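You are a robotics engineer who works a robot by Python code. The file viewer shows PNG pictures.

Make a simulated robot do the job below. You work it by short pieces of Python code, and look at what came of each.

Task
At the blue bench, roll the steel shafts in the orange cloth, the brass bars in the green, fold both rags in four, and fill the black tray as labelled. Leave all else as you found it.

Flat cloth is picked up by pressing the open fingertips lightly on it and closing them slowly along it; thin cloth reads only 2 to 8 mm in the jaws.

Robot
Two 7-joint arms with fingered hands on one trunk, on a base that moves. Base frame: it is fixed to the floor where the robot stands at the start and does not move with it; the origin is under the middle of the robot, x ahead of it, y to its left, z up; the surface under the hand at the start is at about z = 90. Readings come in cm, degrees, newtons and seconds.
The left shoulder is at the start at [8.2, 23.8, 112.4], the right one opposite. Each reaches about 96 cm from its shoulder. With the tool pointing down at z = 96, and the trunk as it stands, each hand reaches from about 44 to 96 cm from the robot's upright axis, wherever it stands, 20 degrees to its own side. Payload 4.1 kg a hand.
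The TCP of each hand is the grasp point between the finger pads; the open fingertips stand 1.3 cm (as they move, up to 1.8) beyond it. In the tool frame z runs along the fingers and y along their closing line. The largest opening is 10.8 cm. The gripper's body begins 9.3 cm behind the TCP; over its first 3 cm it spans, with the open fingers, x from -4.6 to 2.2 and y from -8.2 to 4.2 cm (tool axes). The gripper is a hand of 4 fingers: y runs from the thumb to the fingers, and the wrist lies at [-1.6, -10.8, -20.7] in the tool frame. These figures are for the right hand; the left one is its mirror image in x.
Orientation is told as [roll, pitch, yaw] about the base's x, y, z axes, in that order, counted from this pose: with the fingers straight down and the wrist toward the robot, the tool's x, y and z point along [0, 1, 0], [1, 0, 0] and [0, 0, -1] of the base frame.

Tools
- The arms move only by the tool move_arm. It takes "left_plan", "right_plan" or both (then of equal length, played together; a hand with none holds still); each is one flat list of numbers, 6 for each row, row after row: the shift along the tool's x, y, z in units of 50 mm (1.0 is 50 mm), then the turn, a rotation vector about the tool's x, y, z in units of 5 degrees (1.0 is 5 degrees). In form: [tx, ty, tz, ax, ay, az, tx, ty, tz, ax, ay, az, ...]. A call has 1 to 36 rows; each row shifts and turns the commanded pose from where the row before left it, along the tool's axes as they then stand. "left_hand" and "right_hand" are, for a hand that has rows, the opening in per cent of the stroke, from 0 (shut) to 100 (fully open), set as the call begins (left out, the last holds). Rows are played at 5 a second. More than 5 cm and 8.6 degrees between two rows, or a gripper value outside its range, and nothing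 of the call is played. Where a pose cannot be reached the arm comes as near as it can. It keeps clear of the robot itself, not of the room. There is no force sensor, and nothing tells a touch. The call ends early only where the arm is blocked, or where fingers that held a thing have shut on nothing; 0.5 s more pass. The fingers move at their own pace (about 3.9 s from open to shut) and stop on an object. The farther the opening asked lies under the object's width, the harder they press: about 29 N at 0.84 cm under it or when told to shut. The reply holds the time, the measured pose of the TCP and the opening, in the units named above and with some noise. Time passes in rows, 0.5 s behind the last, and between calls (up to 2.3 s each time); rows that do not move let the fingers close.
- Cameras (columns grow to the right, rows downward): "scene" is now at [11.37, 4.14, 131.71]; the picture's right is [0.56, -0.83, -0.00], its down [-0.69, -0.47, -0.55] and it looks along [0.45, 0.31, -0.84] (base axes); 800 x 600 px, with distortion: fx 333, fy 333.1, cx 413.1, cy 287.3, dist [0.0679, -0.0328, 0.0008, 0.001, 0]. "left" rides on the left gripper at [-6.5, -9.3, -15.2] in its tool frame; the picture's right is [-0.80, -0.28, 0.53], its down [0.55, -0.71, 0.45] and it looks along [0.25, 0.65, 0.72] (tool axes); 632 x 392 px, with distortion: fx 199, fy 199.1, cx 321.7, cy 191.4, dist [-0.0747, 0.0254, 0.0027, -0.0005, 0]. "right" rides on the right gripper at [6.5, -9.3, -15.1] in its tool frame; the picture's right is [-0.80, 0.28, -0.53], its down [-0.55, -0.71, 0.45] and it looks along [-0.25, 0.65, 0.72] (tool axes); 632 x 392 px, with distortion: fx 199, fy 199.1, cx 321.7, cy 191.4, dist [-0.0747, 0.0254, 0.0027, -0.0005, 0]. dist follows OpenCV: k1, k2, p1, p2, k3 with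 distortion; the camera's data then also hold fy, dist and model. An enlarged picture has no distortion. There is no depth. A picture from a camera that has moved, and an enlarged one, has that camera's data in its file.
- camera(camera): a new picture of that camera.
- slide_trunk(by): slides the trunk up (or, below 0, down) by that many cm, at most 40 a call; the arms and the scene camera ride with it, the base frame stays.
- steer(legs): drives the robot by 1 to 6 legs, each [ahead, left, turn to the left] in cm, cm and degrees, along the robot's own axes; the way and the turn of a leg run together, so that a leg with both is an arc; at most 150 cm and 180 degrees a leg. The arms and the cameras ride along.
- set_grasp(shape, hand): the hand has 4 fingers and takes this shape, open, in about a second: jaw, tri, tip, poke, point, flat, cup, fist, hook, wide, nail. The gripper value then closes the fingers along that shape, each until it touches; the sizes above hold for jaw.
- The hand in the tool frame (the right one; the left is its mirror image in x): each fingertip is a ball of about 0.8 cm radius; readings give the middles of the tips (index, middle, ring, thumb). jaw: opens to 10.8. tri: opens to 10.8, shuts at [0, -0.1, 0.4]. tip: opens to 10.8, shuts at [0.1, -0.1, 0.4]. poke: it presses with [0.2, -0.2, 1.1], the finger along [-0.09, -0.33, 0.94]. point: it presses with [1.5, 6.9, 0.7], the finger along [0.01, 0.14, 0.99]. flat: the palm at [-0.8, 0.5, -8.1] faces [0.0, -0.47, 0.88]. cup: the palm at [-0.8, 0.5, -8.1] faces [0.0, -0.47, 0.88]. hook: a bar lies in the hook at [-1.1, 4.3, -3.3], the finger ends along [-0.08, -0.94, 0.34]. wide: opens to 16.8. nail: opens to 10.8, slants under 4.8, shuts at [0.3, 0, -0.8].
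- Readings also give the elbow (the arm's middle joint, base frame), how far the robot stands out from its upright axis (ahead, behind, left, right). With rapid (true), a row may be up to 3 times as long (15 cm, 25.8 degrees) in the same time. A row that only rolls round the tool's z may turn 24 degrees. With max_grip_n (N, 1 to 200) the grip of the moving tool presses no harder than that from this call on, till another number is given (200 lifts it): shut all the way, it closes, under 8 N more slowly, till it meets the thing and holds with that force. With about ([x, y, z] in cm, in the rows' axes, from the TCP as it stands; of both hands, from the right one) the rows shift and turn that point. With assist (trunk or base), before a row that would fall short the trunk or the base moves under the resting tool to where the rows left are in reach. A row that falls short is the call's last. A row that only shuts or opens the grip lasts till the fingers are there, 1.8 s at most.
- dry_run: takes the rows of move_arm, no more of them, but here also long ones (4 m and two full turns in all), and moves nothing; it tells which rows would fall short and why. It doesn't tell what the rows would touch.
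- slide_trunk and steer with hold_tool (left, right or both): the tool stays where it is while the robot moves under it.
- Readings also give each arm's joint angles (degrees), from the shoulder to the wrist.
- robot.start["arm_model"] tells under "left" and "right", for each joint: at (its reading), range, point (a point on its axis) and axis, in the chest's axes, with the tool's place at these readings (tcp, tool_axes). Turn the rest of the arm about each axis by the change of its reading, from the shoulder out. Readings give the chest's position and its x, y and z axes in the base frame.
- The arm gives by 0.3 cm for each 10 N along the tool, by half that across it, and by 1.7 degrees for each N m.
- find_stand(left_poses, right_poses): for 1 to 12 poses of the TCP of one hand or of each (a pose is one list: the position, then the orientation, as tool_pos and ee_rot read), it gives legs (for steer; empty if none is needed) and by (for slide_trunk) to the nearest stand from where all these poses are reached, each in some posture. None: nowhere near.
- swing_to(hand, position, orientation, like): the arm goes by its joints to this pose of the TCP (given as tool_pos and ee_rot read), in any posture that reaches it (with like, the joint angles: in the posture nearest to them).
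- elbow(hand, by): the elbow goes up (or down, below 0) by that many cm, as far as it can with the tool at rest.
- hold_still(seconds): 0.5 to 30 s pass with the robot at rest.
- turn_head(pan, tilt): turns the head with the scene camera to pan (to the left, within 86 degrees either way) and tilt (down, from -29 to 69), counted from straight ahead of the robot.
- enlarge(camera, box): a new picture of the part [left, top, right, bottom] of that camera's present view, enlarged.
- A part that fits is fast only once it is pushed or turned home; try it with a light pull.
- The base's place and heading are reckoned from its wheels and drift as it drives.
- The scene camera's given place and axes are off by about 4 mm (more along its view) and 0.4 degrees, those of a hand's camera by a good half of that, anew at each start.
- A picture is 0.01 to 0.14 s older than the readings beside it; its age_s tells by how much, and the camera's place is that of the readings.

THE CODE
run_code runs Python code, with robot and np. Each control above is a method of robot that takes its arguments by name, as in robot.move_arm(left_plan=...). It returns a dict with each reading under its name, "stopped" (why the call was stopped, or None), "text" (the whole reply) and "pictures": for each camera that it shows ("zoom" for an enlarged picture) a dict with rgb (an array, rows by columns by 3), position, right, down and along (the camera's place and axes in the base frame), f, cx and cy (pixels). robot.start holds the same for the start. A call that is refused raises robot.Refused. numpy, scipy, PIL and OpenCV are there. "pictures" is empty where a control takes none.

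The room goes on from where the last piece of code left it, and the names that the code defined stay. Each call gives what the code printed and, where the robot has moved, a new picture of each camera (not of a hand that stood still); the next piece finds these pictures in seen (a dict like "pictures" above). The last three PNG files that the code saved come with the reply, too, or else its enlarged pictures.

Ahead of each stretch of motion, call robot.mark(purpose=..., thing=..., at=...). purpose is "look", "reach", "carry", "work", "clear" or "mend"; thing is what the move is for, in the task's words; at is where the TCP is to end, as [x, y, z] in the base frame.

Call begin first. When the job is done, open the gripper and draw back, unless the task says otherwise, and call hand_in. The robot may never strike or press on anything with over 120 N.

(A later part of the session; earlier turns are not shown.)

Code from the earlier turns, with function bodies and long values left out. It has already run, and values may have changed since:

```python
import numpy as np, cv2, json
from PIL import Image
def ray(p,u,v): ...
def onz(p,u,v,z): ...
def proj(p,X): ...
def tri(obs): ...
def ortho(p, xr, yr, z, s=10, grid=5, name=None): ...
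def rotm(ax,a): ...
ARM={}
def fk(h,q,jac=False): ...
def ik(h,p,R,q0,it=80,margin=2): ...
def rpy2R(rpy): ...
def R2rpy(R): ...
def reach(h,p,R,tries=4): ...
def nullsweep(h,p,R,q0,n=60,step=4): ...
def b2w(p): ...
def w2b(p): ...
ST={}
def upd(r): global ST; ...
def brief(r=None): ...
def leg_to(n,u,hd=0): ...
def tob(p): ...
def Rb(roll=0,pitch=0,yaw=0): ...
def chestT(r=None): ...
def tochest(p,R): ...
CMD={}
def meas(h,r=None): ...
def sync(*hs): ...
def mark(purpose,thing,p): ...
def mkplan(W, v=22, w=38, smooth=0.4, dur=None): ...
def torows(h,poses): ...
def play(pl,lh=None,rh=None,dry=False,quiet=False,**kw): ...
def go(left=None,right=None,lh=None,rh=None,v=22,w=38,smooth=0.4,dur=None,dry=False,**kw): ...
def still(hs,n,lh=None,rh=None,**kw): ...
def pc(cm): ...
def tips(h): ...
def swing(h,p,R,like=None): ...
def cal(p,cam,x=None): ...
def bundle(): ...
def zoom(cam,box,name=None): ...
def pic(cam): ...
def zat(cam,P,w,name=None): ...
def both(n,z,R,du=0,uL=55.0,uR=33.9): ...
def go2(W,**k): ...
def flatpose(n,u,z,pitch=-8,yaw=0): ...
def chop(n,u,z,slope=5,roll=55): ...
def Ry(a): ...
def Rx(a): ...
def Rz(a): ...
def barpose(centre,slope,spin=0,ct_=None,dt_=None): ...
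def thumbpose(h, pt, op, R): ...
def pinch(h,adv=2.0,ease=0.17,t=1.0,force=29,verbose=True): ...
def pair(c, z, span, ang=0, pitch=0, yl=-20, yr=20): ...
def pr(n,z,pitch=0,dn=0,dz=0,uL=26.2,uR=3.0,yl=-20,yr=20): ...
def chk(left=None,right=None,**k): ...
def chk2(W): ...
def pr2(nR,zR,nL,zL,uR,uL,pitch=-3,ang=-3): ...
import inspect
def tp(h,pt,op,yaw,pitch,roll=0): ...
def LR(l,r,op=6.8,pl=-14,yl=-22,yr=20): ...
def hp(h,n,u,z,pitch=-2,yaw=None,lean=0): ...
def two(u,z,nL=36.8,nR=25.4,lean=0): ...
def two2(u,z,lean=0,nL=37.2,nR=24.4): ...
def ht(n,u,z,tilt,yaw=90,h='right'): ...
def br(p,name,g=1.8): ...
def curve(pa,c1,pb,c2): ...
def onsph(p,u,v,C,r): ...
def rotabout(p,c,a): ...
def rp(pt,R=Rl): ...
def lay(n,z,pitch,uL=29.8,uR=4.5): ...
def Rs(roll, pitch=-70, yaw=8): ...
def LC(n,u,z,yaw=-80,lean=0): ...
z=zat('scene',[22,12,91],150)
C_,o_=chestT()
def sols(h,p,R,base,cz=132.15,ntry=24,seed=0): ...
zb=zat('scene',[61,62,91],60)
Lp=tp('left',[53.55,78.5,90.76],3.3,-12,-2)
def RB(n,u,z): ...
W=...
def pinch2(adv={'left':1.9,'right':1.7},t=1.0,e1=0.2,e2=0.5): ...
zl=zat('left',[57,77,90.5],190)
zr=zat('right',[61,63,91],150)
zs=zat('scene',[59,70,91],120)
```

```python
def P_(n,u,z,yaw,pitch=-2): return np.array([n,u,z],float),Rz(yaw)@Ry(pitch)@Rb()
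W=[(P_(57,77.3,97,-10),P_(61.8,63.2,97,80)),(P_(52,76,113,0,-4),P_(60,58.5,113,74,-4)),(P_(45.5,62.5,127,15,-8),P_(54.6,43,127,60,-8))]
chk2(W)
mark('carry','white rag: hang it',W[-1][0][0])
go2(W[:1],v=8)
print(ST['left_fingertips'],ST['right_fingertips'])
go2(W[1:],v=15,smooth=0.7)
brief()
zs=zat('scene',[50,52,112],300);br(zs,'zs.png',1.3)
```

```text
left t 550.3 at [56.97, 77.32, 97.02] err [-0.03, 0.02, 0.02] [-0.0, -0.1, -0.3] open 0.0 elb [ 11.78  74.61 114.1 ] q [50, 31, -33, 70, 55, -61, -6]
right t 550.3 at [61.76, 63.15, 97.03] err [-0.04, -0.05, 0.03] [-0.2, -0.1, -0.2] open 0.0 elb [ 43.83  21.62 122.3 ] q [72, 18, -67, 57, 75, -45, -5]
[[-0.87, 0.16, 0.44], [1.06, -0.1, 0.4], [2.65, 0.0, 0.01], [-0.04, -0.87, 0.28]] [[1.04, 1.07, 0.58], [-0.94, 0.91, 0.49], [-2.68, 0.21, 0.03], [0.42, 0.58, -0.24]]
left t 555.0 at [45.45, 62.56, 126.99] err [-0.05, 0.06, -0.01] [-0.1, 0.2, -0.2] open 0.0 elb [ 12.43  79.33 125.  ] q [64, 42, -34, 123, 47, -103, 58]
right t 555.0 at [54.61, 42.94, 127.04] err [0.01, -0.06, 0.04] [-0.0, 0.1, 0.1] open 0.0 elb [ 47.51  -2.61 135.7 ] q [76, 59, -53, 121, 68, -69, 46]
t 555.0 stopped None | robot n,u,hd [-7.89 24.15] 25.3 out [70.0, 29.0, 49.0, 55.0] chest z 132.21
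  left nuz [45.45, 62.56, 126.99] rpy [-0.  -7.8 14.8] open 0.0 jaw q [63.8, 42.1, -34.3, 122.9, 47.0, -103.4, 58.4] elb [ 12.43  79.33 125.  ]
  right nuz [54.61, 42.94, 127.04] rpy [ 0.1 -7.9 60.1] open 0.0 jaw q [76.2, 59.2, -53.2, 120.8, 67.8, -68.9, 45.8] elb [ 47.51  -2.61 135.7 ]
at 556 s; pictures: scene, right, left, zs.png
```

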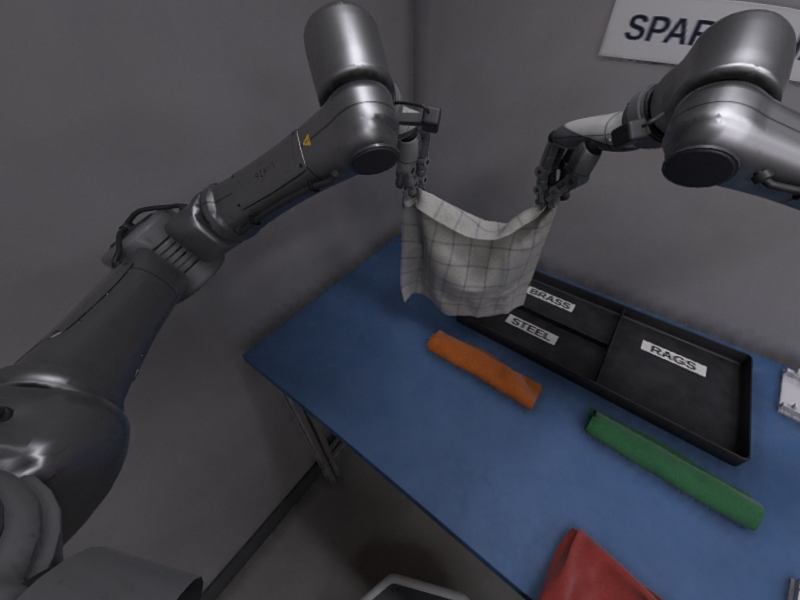

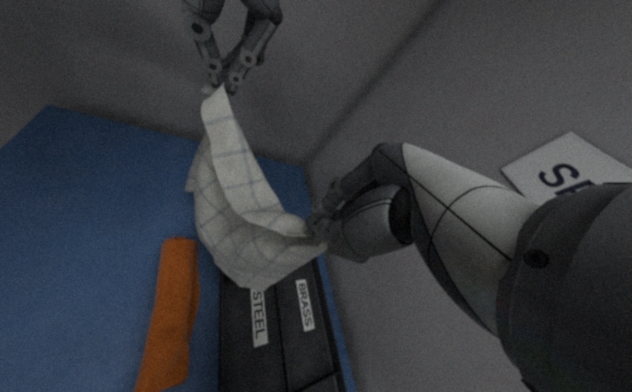

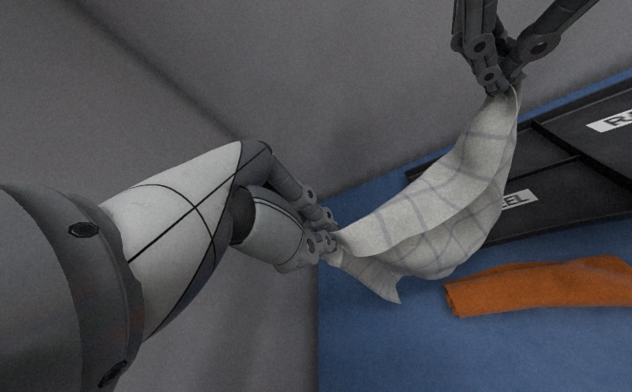

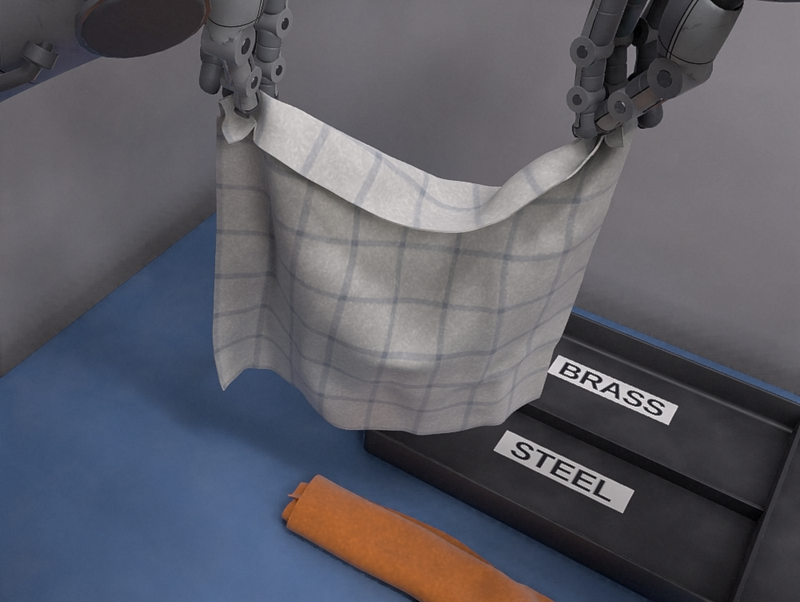

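```python
mark('carry','white rag',[28,33,127])
upd(robot.steer(legs=[leg_to(-35,22,0.5)]));sync();brief()
upd(robot.turn_head(pan=12,tilt=46))
p=pic('scene');br(p,'s.png',1.3)
o1=ortho(p,(5,88),(-36,92),89.9,s=8);Image.fromarray(np.clip(o1*1.4,0,255).astype(np.uint8)).save('o.png')
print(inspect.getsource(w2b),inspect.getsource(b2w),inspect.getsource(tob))
```

```text
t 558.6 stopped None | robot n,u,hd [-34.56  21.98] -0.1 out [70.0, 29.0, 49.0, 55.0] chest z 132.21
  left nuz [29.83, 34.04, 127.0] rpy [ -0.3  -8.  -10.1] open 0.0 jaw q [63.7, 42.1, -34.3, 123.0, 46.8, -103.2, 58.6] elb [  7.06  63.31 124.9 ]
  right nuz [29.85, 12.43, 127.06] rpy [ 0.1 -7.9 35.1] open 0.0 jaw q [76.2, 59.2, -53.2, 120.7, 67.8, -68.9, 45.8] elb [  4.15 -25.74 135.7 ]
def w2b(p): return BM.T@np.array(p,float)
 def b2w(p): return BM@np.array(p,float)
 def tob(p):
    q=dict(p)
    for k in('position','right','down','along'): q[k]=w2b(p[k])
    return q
at 560 s; pictures: scene, right, left, s.png, o.png
```

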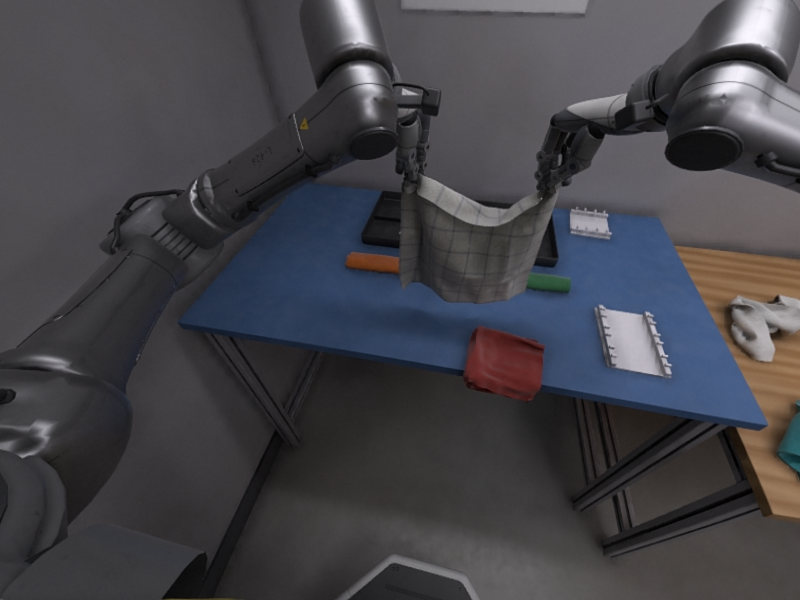

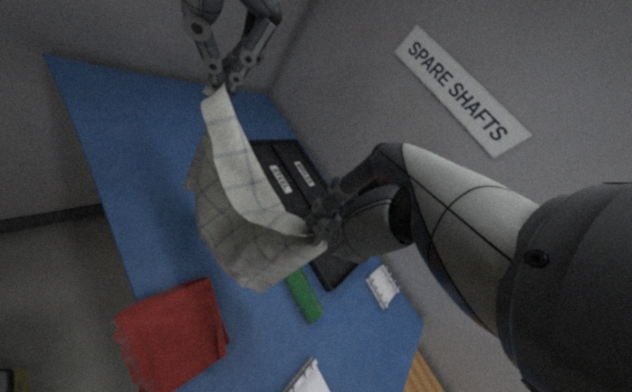

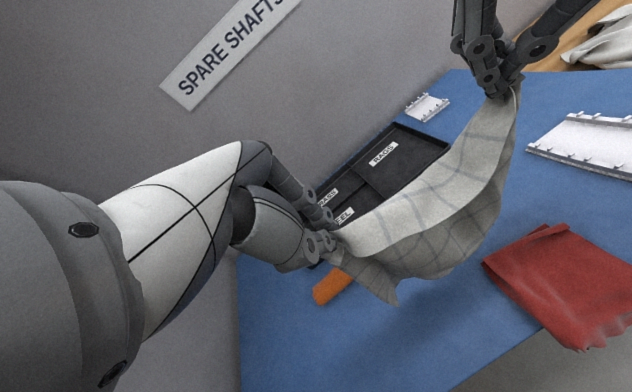

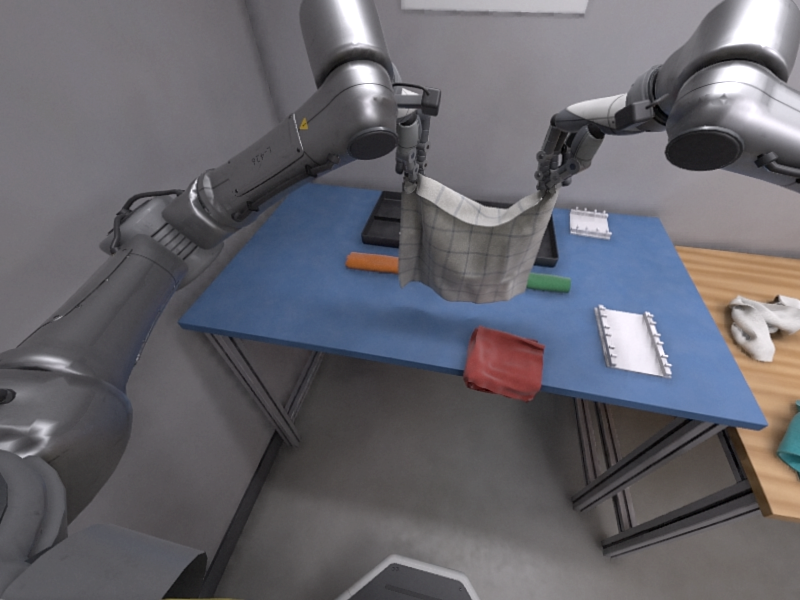

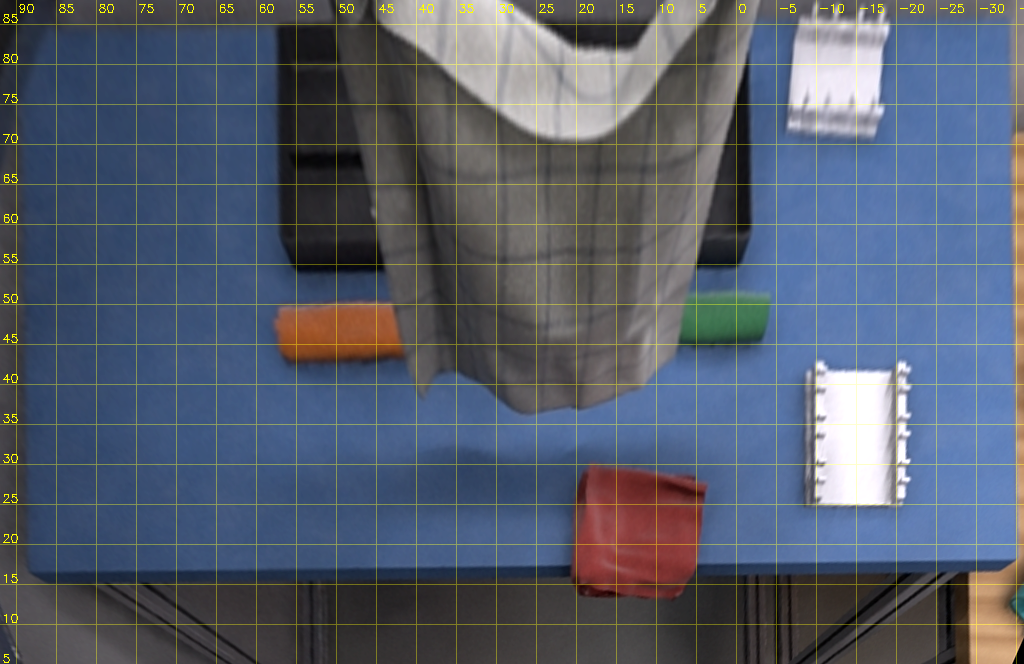

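```python
def lw(n,z,pitch=-8,uL=52.2,uR=28.0,yl=-12,yr=32,dn=0,dz=0):
    return (np.array([n+dn,uL,z+dz]),Ry(pitch)@Rz(yl)@Rb()),(np.array([n,uR,z]),Ry(pitch)@Rz(yr)@Rb())
W=[lw(21,123,-16)]
chk2(W+[lw(15,119,-22),lw(15,113,-20)])
mark('carry','white rag',W[0][0][0])
go2(W,v=13,smooth=0.8)
brief()
z=zat('scene',[21,40,108],300);br(z,'z.png',1.4)
zl=zat('left',[21,48,103],200);br(zl,'zl.png',1.8)
zr=zat('right',[21,32,103],200);br(zr,'zr.png',1.8)
```

```text
left hand would fall short: row 7, 8 (row 7: joint 4, 6 at its end (1 is at the shoulder); short by 3.4 cm and 3.0 degrees; another posture of the arm reaches the last pose; with assist the robot looks for a place from which the rows are in reach)
left fingertips at the last pose, as now bent (base frame): [[-1.0, 53.4, 112.6], [-1.4, 55.4, 112.7], [-1.6, 57.0, 113.1], [-2.0, 54.2, 112.4]]
right fingertips at the last pose, as now bent (base frame): [[5.9, 32.7, 112.6], [7.2, 30.9, 113.0], [8.0, 29.5, 113.5], [5.9, 31.9, 113.3]]
Traceback (most recent call last):
  File "code204", line 4, in <module>
    chk2(W+[lw(15,119,-22),lw(15,113,-20)])
    ~~~~^^^^^^^^^^^^^^^^^^^^^^^^^^^^^^^^^^^
  File "code97", line 7, in chk2
    def chk2(W): chk(left=[w[0] for w in W],right=[w[1] for w in W])
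                 ~~~^^^^^^^^^^^^^^^^^^^^^^^^^^^^^^^^^^^^^^^^^^^^^^^^
  File "code97", line 6, in chk
    if 'every row is in reach' not in r['text']: print(r['text']);raise RuntimeError('not in reach')
                                                                  ^^^^^^^^^^^^^^^^^^^^^^^^^^^^^^^^^^
RuntimeError: not in reach
at 561 s; pictures: scene
```

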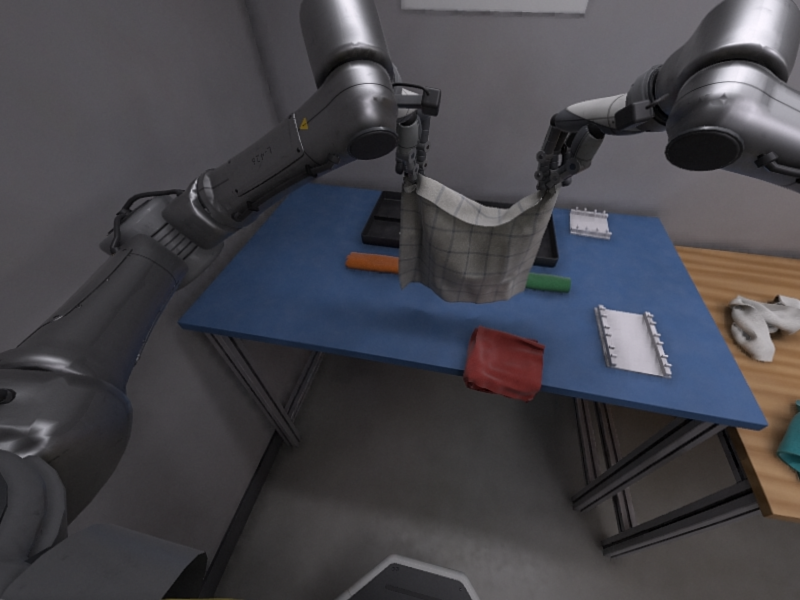

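```python
mark('carry','white rag',[21,52,123])
upd(robot.steer(legs=[leg_to(-42.5,25,0)]));sync()
W=[lw(21,123,-12)]
chk2(W+[lw(15,119,-18),lw(15,113,-16)])
go2(W,v=12,smooth=0.8)
brief()
z=zat('scene',[21,40,108],280);br(z,'z.png',1.4)
zl=zat('left',[21,48,103],200);br(zl,'zl.png',1.8)
zr=zat('right',[21,32,103],200);br(zr,'zr.png',1.8)
```

```text
left t 566.9 at [20.93, 52.16, 123.08] err [-0.07, -0.04, 0.08] [-0.0, 0.0, -0.1] open 0.0 elb [-12.2   78.71 123.6 ] q [45, 62, -24, 129, 50, -85, 47]
right t 566.9 at [20.9, 27.98, 123.01] err [-0.1, -0.02, 0.01] [0.0, -0.2, 0.1] open 0.0 elb [  2.63 -11.94 133.  ] q [80, 40, -63, 120, 47, -80, 62]
t 566.9 stopped None | robot n,u,hd [-42.57  24.74] 0.0 out [68.0, 29.0, 62.0, 43.0] chest z 132.25
  left nuz [20.93, 52.16, 123.08] rpy [  2.5 -11.7 -12.4] open 0.0 jaw q [45.1, 61.9, -24.5, 129.0, 50.0, -85.4, 46.8] elb [-12.2   78.71 123.6 ]
  right nuz [20.9, 27.98, 123.01] rpy [ -6.5 -10.3  32.7] open 0.0 jaw q [79.9, 40.5, -63.2, 119.6, 46.8, -79.5, 61.6] elb [  2.63 -11.94 133.  ]
at 569 s; pictures: scene, right, left, z.png, zl.png, zr.png
```

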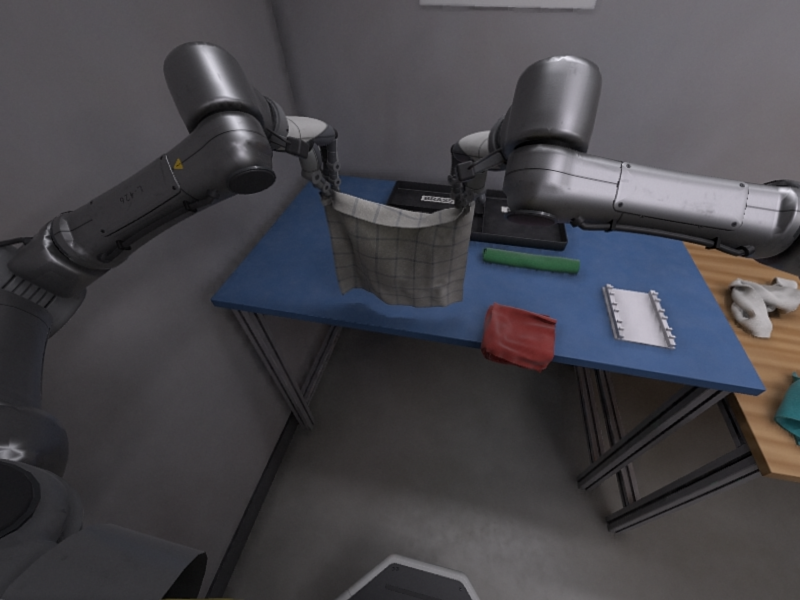

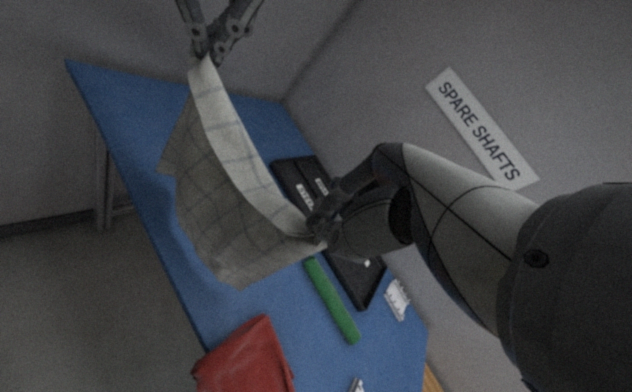

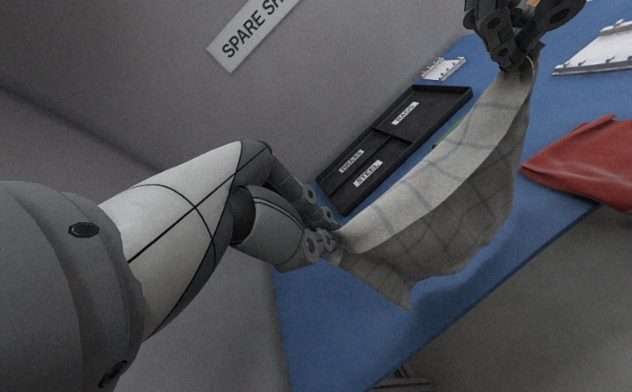

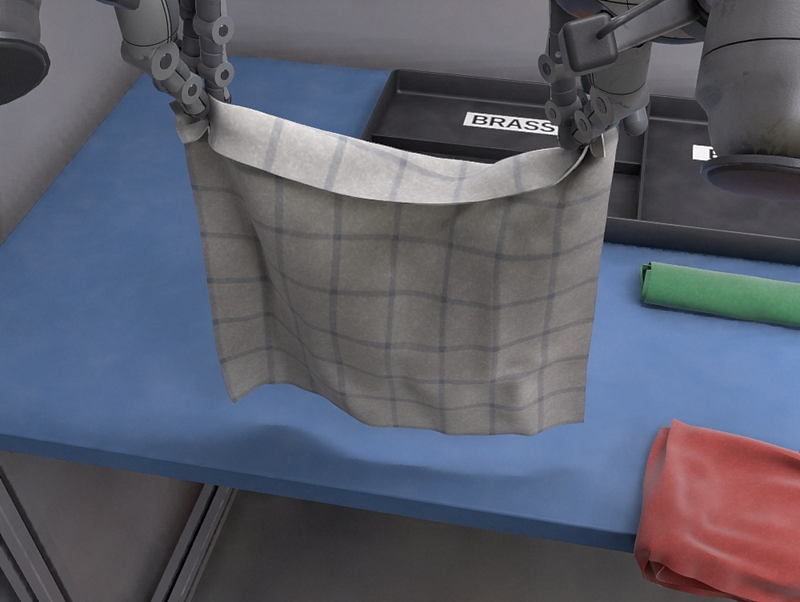

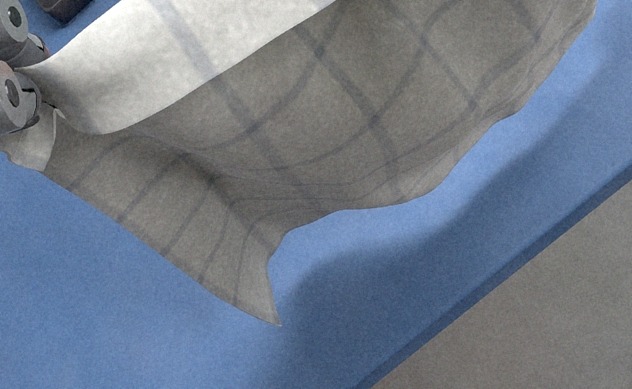

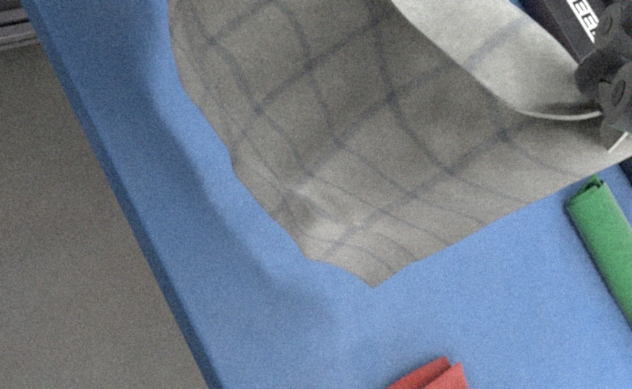

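```python
print('BL',tri([(z,233,403),(zl,281,326)]),'BR',tri([(z,585,422),(zr,374,288)]))
curve(z,[(270,383),(320,395),(370,425),(440,434),(530,435)],zl,[(281,326),(268,265),(290,230),(335,210),(400,203),(440,185),(480,135),(525,105),(560,60),(597,10)])
print('edge L',[np.round(onz(zl,*q,89.9),2) for q in [(360,385),(500,272),(628,165)]],'edge R',[np.round(onz(zr,*q,89.9),2) for q in [(40,10),(130,200),(215,385)]])
print('edge S',[np.round(onz(z,*q,89.9),2) for q in [(10,437),(300,480),(630,530)]])
print('hem',tri([(z,410,203),(zl,325,5)]))
mark('carry','white rag',CMD['left'][0])
upd(robot.elbow(hand='left',by=-14));brief()
```

```text
BL (array([19.86, 54.3 , 94.97]), [0.04, 0.04]) BR (array([25.3 , 25.83, 93.28]), [0.12, 0.12])
(270, 383) [274. 255.] [22.8 52.1 94.8] [0.01, 0.01]
(320, 395) [333. 211.] [22.9 47.8 94.2] [0.01, 0.01]
(370, 425) [431. 189.] [20.8 42.9 93.9] [0.01, 0.01]
(440, 434) [506. 118.] [21.2 37.1 93.7] [0.02, 0.02]
(530, 435) [591.  18.] [22.2 29.9 94.2] [0.01, 0.01]
edge L [array([16.92, 53.47, 89.9 ]), array([17.09, 43.43, 89.9 ]), array([17.35, 34.56, 89.9 ])] edge R [array([16.96, 51.42, 89.9 ]), array([17.02, 38.13, 89.9 ]), array([16.98, 26.43, 89.9 ])]
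edge S [array([16.32, 74.13, 89.9 ]), array([17.04, 48.16, 89.9 ]), array([17.7 , 20.96, 89.9 ])]
hem (array([ 22.97,  41.06, 113.36]), [1.79, 1.79])
t 570.8 stopped None | robot n,u,hd [-42.57  24.74] 0.0 out [68.0, 29.0, 43.0, 43.0] chest z 132.18
  left nuz [20.96, 52.13, 123.03] rpy [  2.4 -11.8 -12.5] open 0.0 jaw q [43.2, 24.3, 1.5, 125.8, 28.6, -114.6, 16.0] elb [ -5.89  60.79 109.8 ]
  right nuz [20.91, 27.94, 123.01] rpy [ -6.5 -10.3  32.7] open 0.0 jaw q [80.0, 40.5, -63.2, 119.7, 46.9, -79.6, 61.6] elb [  2.63 -11.94 133.  ]
at 571 s; pictures: scene
```

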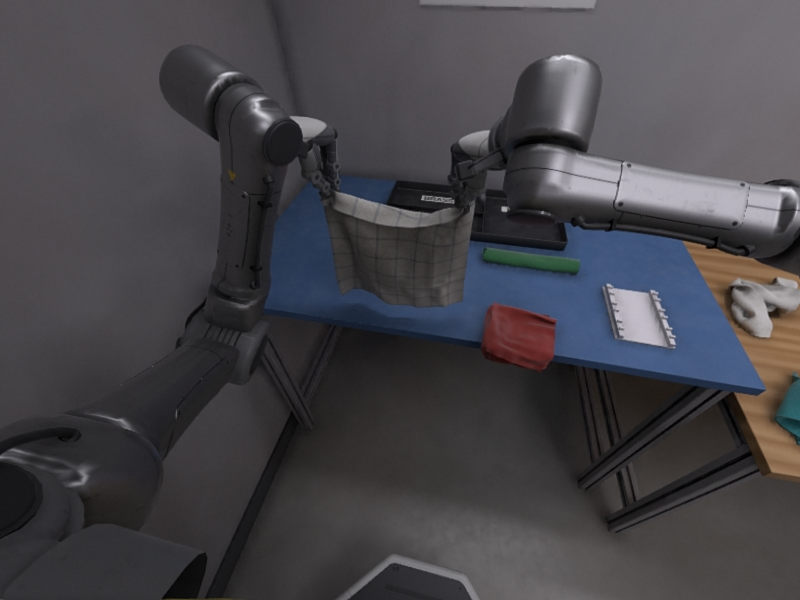

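```python
import inspect
brief()
```

```text
t 570.8 stopped None | robot n,u,hd [-42.57  24.74] 0.0 out [68.0, 29.0, 43.0, 43.0] chest z 132.18
  left nuz [20.96, 52.13, 123.03] rpy [  2.4 -11.8 -12.5] open 0.0 jaw q [43.2, 24.3, 1.5, 125.8, 28.6, -114.6, 16.0] elb [ -5.89  60.79 109.8 ]
  right nuz [20.91, 27.94, 123.01] rpy [ -6.5 -10.3  32.7] open 0.0 jaw q [80.0, 40.5, -63.2, 119.7, 46.9, -79.6, 61.6] elb [  2.63 -11.94 133.  ]
at 571 s; pictures: none, as the robot has not moved
```

```python
ps=pic('scene');Image.fromarray(ps['rgb']).resize((1200,900),Image.LANCZOS).save('a.png')
pl=pic('left');br(pl,'b.png',1.3)
pr=pic('right');br(pr,'c.png',1.3)
```

```text
at 571 s; pictures: a.png, b.png, c.png
```

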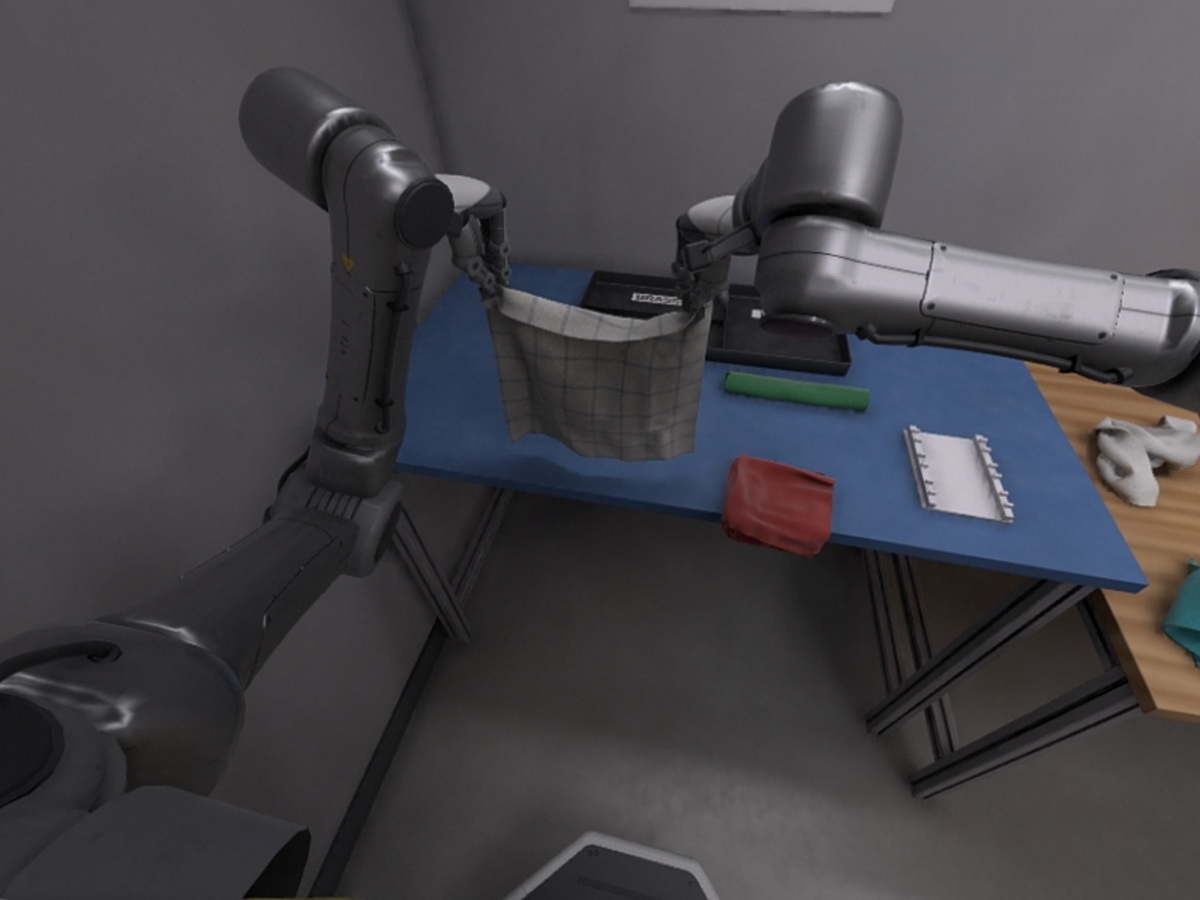

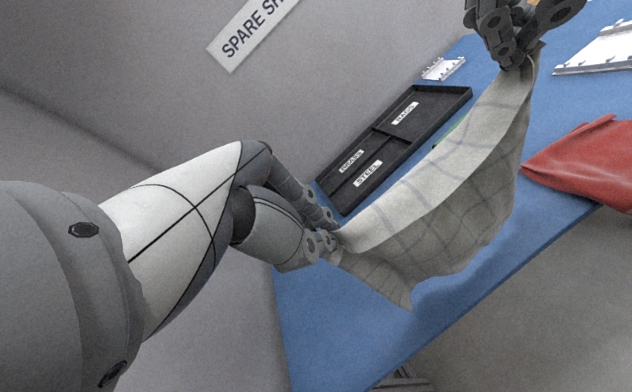

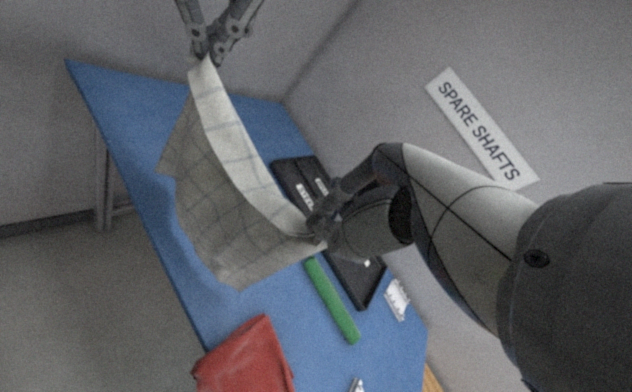

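```python
z1=zoom('scene',[290,160,510,325]);br(z1,'a.png',1.6);print(z1['rgb'].shape)
z2=zat('left',[21,52,122],90);br(z2,'b.png',1.3)
z3=zat('right',[21,28,122],90);br(z3,'c.png',1.6)
```

```text
(602, 800, 3)
at 571 s; pictures: a.png, b.png, c.png
```

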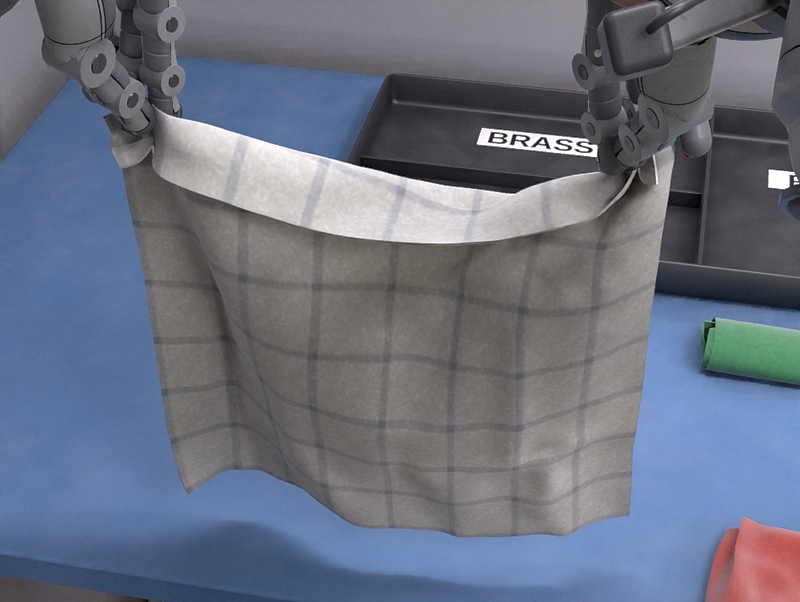

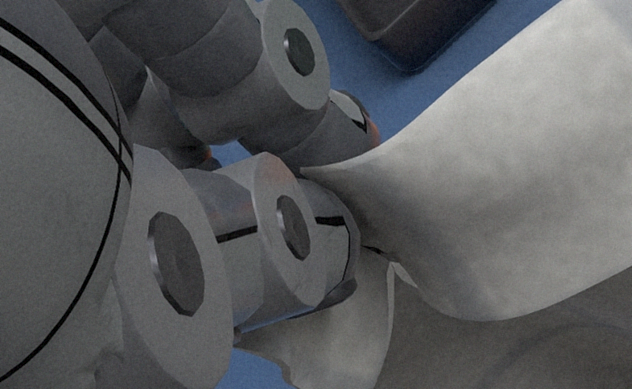

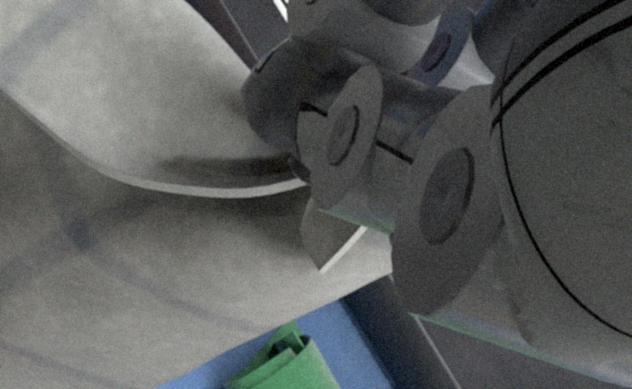

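```python
def tryit(W):
    try: chk2(W);print('ok')
    except RuntimeError: pass
for yr in(32,20,12):
    k=dict(uL=52.7,uR=27.6,yl=-10,yr=yr)
    print('yr',yr)
    tryit([lw(15,121,-18,**k),lw(12,118,-20,**k),lw(12.5,114.9,-18,**k)])
    tryit([lw(20,114.6,-14,**k),lw(26,112.5,-12,**k),lw(30,108.5,-10,**k),lw(31.5,104.5,-8,**k),lw(28.6,102.6,-6,**k),lw(24,101.6,-4,**k),lw(19.5,98.4,-2,**k),lw(17,94,-2,**k),lw(16.5,91.5,-2,**k)])
```

```text
yr 32
ok
ok
yr 20
ok
ok
yr 12
ok
ok
at 571 s; pictures: scene
```

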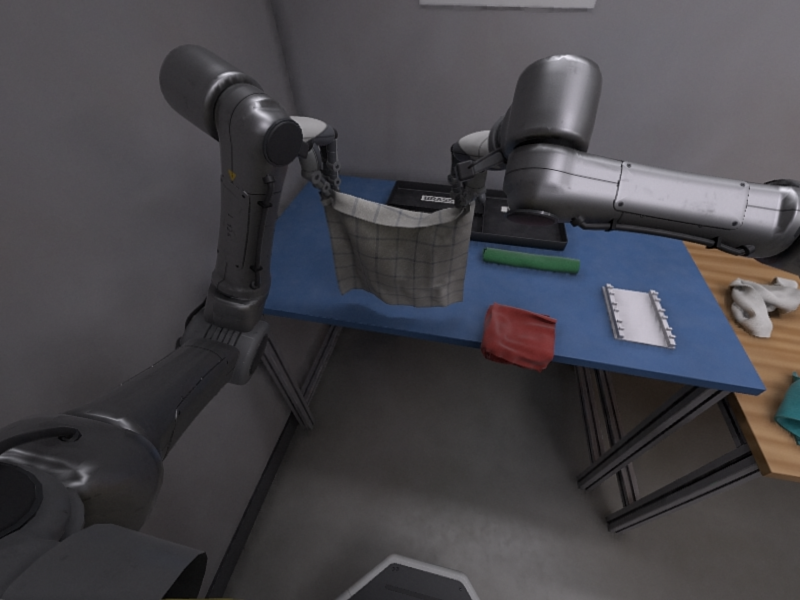

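```python
KW=dict(uL=52.7,uR=27.6,yl=-10,yr=22)
W=[lw(15,122,-18,**KW),lw(12,119.8,-21,**KW)]
chk2(W)
mark('work','white rag',[12,40,119.8])
go2(W,v=12)
ps=pic('scene');z1=zat('scene',[12,40,104],260);br(z1,'a.png',1.5)
pl=pic('left');br(pl,'b.png',1.3)
pr=pic('right');br(pr,'c.png',1.5)
```

```text
left t 575.8 at [12.11, 52.71, 119.83] err [0.11, 0.01, 0.03] [-0.2, 0.1, -0.1] open 0.0 elb [-22.52  81.23 150.5 ] q [124, 92, -147, 144, 5, -47, 108]
right t 575.8 at [11.89, 27.53, 119.83] err [-0.11, -0.07, 0.03] [0.2, 0.1, -0.0] open 0.0 elb [  2.7  -10.71 129.  ] q [76, 37, -72, 138, 26, -99, 83]
at 578 s; pictures: scene, right, left, a.png, b.png, c.png
```

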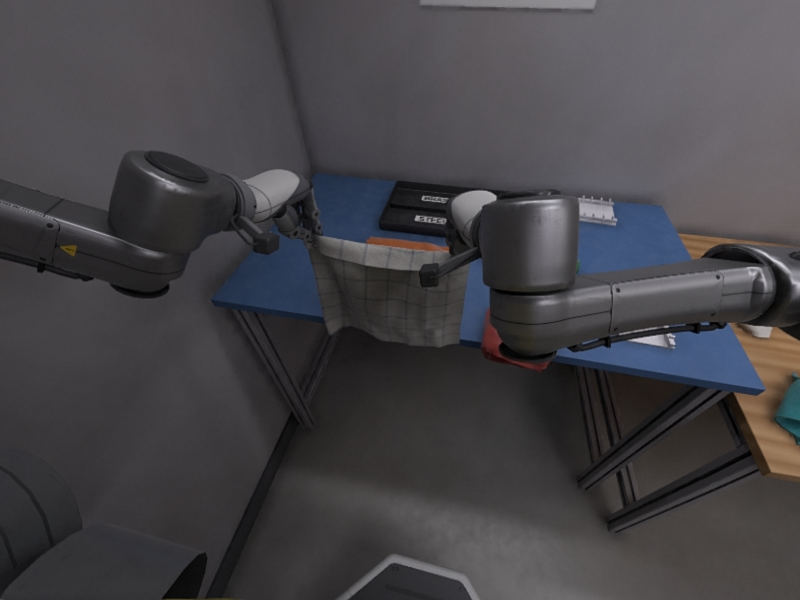

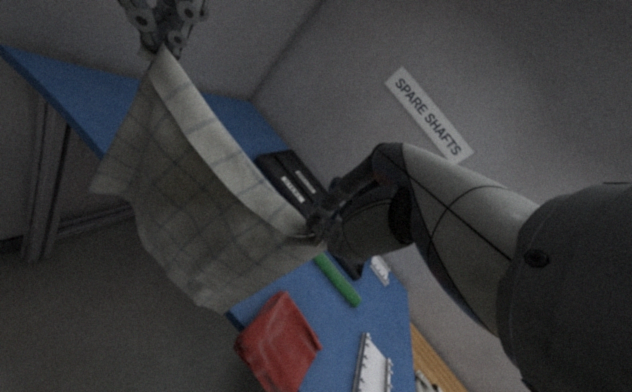

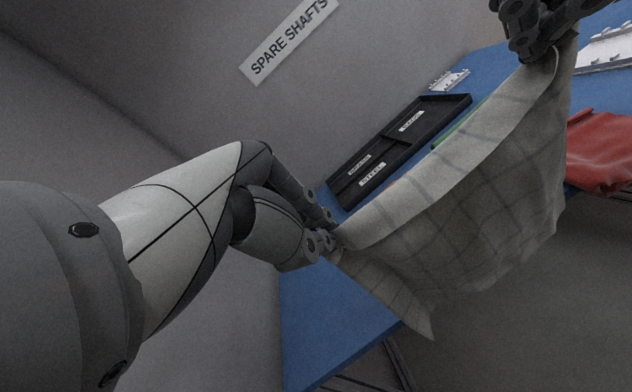

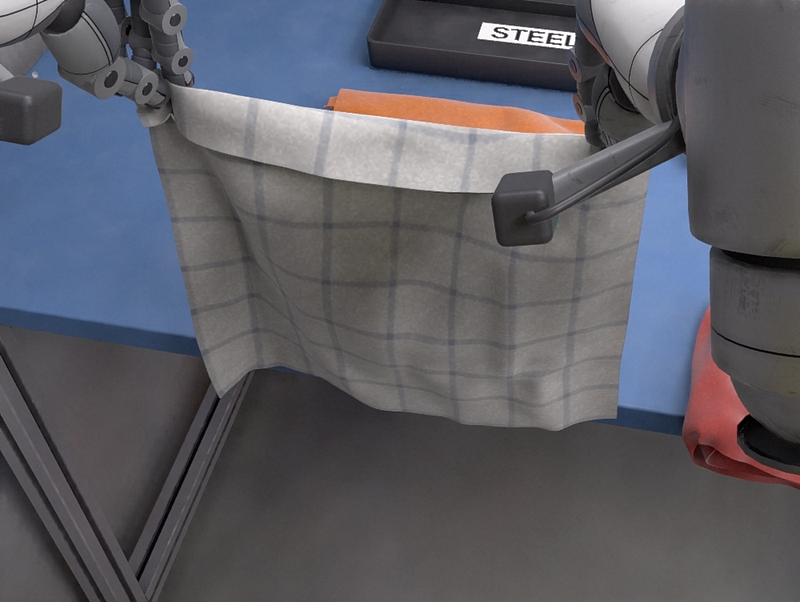

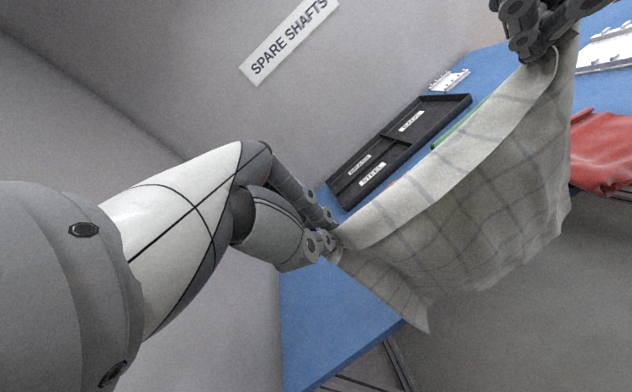

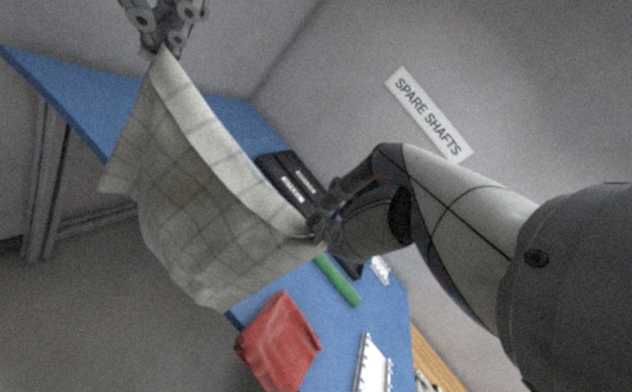

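```python
brief()
print(ST['text'][:1500])
S=sols('left',CMD['left'][0],CMD['left'][1],(-42.57,24.74,0),ntry=60)
for q,e in sorted(S,key=lambda s:s[1][2]): print(np.round(q),np.round(e,1))
```

```text
t 575.8 stopped None | robot n,u,hd [-42.57  24.74] 0.0 out [59.0, 29.0, 65.0, 42.0] chest z 132.23
  left nuz [12.11, 52.71, 119.83] rpy [  3.6 -20.6 -10.7] open 0.0 jaw q [123.9, 91.7, -146.8, 144.3, 5.1, -46.7, 107.9] elb [-22.52  81.23 150.5 ]
  right nuz [11.89, 27.53, 119.83] rpy [ -8.  -19.4  23.3] open 0.0 jaw q [75.7, 37.0, -71.8, 137.8, 26.0, -99.2, 83.1] elb [  2.7  -10.71 129.  ]
time: 575.8
left_tool_pos: [-4.3, 53.91, 119.83]
left_ee_rot: [3.6, -20.6, 6.8]
left_opening: 0.0
left_shape: jaw
left_fingertips: [[-0.97, 0.27, 0.43], [1.08, -0.03, 0.42], [2.71, 0.0, 0.09], [-0.15, -0.79, 0.31]]
left_joint angles: [123.9, 91.7, -146.8, 144.3, 5.1, -46.7, 107.9]
left_elbow: [-45.9, 70.7, 150.5]
right_tool_pos: [3.06, 29.83, 119.83]
right_ee_rot: [-8.0, -19.4, 40.8]
right_opening: 0.0
right_shape: jaw
right_fingertips: [[1.13, 1.0, 0.54], [-1.04, 0.61, 0.51], [-2.68, 0.21, 0.03], [0.39, 0.72, -0.18]]
right_joint angles: [75.7, 37.0, -71.8, 137.8, 26.0, -99.2, 83.1]
right_elbow: [5.8, -9.4, 129.0]
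left joints allow a turn about the tool's z of: [40.0, 0.0]
right joints allow a turn about the tool's z of: [70.0, -270.0]
trunk travel left (down, up): [-82.9, 11.1]
robot x, y, heading: [-48.04, 10.79, 17.5]
stands out: [59.0, 29.0, 65.0, 42.0]
chest position: [-47.68, 11.14, 132.23]
chest axes: [[0.9532, 0.3022, -0.0035], [-0.3022, 0.9532, -0.0011], [0.003, 0.0021, 1.0]]
head pan, tilt: [12.0, 45.9]
[-30. 145.   4. 135. -10. -34. 143.] [-22.4  72.1 159.5]
at 578 s; pictures: none, as the robot has not moved
```

```python
ps=pic('scene')
za=zoom('scene',[130,380,400,600]);br(za,'a.png',2.4)
zb=zoom('scene',[230,100,400,260]);br(zb,'b.png',2.0)
print(ARM['left']['rng'])
```

```text
[[ -66.  170.]
 [ -23.  147.]
 [-147.  147.]
 [   2.  144.]
 [-164.  164.]
 [-115.  115.]
 [-172.  172.]]
at 579 s; pictures: a.png, b.png
```

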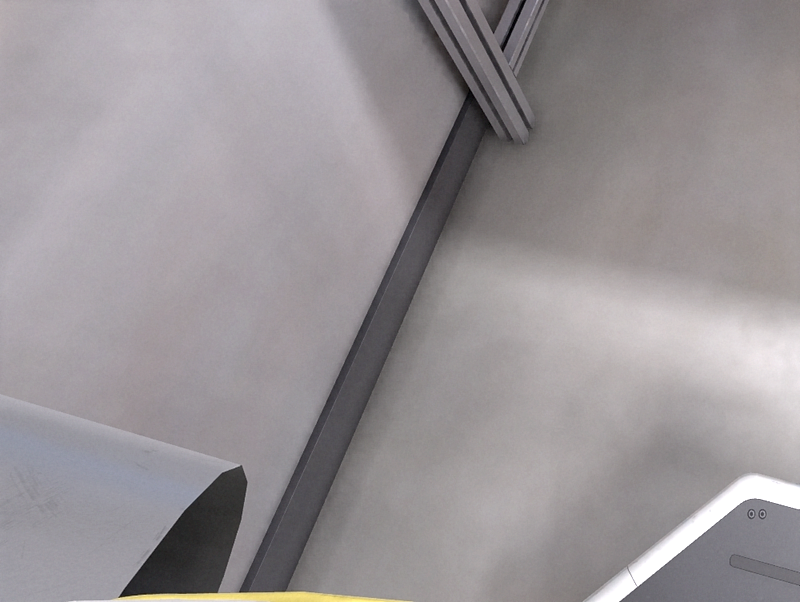

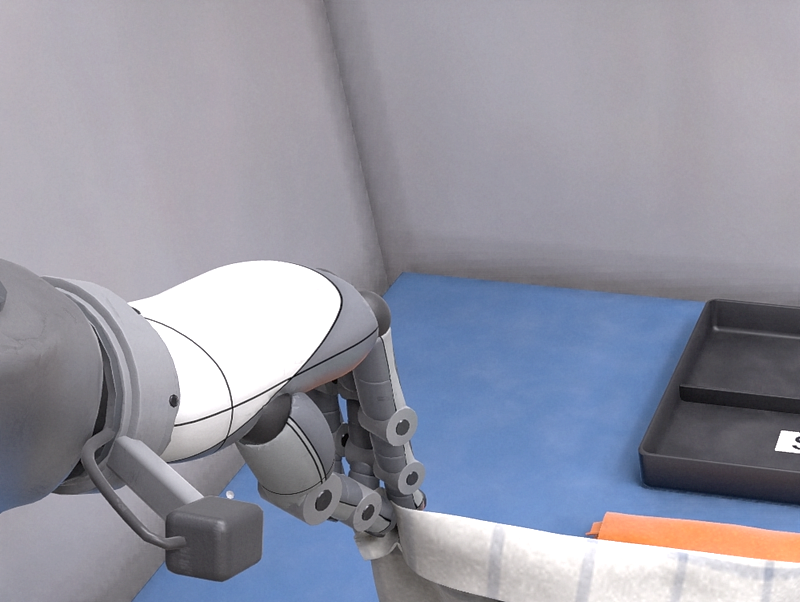

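```python
for (u,v) in[(485,130),(430,265),(350,445),(288,590)]: print('skirt foot',np.round(onz(za,u,v,0),1))
for zz in(6,8,10):
    print(zz,[np.round(onz(za,u,v,zz),1).tolist() for (u,v) in[(467,97),(380,275),(242,588)]])
print('bench back-left',onz(zb,404,271,89.9),'left edge',onz(zb,170,560,89.9),onz(zb,135,598,89.9))
o,r=ray(zb,386,285);print(o,r,[np.round(o+r*(nn-o[0])/r[0],1) for nn in(87,90,93)])
o,r=ray(zb,325,5);print([np.round(o+r*(nn-o[0])/r[0],1) for nn in(87,90,93)])
```

```text
skirt foot [20.3 90.5  0. ]
skirt foot [-0.  89.7  0. ]
skirt foot [-22.1  89.7   0. ]
skirt foot [-36.7  89.4   0. ]
6 [[22.7, 93.2, 6.0], [-3.8, 93.6, 6.0], [-37.3, 92.4, 6.0]]
8 [[22.0, 92.3, 8.0], [-4.1, 92.7, 8.0], [-37.2, 91.5, 8.0]]
10 [[21.3, 91.4, 10.0], [-4.5, 91.8, 10.0], [-37.1, 90.6, 10.0]]
bench back-left [84.22 89.07 89.9 ] left edge [36.85 88.19 89.9 ] [32.23 88.41 89.9 ]
[-28.78  26.66 153.47] [ 0.78  0.44 -0.45] [array([87. , 93.1, 86.5]), array([90. , 94.8, 84.7]), array([93. , 96.5, 83. ])]
[array([ 87. ,  92.7, 114. ]), array([ 90. ,  94.4, 113. ]), array([ 93. ,  96.1, 112. ])]
at 579 s; pictures: none, as the robot has not moved
```

```python
def chestT(base,cz=132.2):
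    n0,u0,hd=base;C=Rz(hd);o=np.array([n0,u0,cz])+C@np.array([o_[0]+34.32,o_[1]-10.17,0]);return o,C
o,C=chestT((-42.57,24.74,0))
q=np.array(ST['left_joint angles']);p,Rr,P=fk('left',q)
print(np.round(P@C.T+o,1),np.round(C@p+o,1))
def circ(h,p,Rr,base,cz=132.2):
    o,C=chestT(base,cz);q=np.array(ST[h+'_joint angles']);p0,R0_,P=fk(h,q)
    S=C@P[1]+o;wl=R0_.T@(P[5]-p0);Wp=np.array(p)+Rr@wl
    l1=np.linalg.norm(P[3]-P[1]);l2=np.linalg.norm(P[5]-P[3]);d=np.linalg.norm(Wp-S);a=(l1*l1-l2*l2+d*d)/(2*d);r=np.sqrt(max(l1*l1-a*a,0));ax=(Wp-S)/d
    c=S+a*ax;return round(c[1]+r*np.sqrt(1-ax[1]**2),1),round(r,1),round(d,1)
print('start',circ('left',*lw(21,123,-12)[0],(-42.57,24.74,0)))
path=[(12,119.8,-21),(12.5,114.9,-18),(20,114.6,-14),(26,112.5,-12),(31.5,104.5,-8),(24,101.6,-4),(16.5,91.5,-2)]
for base in[(-42.57,24.74,0),(-47,24.74,0),(-42.57,18,0),(-47,18,0),(-45,15,8),(-47,12,12)]:
    print(base,[circ('left',*lw(*w,**KW)[0],base)[0] for w in path])
```

```text
[[-35.9  41.7 132.3]
 [-34.1  48.  135.5]
 [-31.6  58.1 140.4]
 [-22.8  81.5 150.6]
 [-16.4  75.4 144. ]
 [ -5.7  56.3 135.8]
 [ -1.1  55.7 132.9]] [ 11.5  52.8 120.4]
start (np.float64(81.5), np.float64(29.3), np.float64(41.9))
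(-42.57, 24.74, 0) [np.float64(84.8), np.float64(84.5), np.float64(82.2), np.float64(79.8), np.float64(76.0), np.float64(78.7), np.float64(79.7)]
(-47, 24.74, 0) [np.float64(83.8), np.float64(83.4), np.float64(80.7), np.float64(77.8), np.float64(73.3), np.float64(76.6), np.float64(78.0)]
(-42.57, 18, 0) [np.float64(79.4), np.float64(79.3), np.float64(77.5), np.float64(75.3), np.float64(71.6), np.float64(74.2), np.float64(75.2)]
(-47, 18, 0) [np.float64(78.8), np.float64(78.5), np.float64(76.1), np.float64(73.4), np.float64(68.9), np.float64(72.2), np.float64(73.5)]
(-45, 15, 8) [np.float64(76.8), np.float64(76.5), np.float64(74.1), np.float64(71.2), np.float64(66.4), np.float64(70.0), np.float64(71.5)]
(-47, 12, 12) [np.float64(73.8), np.float64(73.4), np.float64(70.5), np.float64(67.1), np.float64(61.1), np.float64(65.7), np.float64(67.6)]
at 579 s; pictures: none, as the robot has not moved
```

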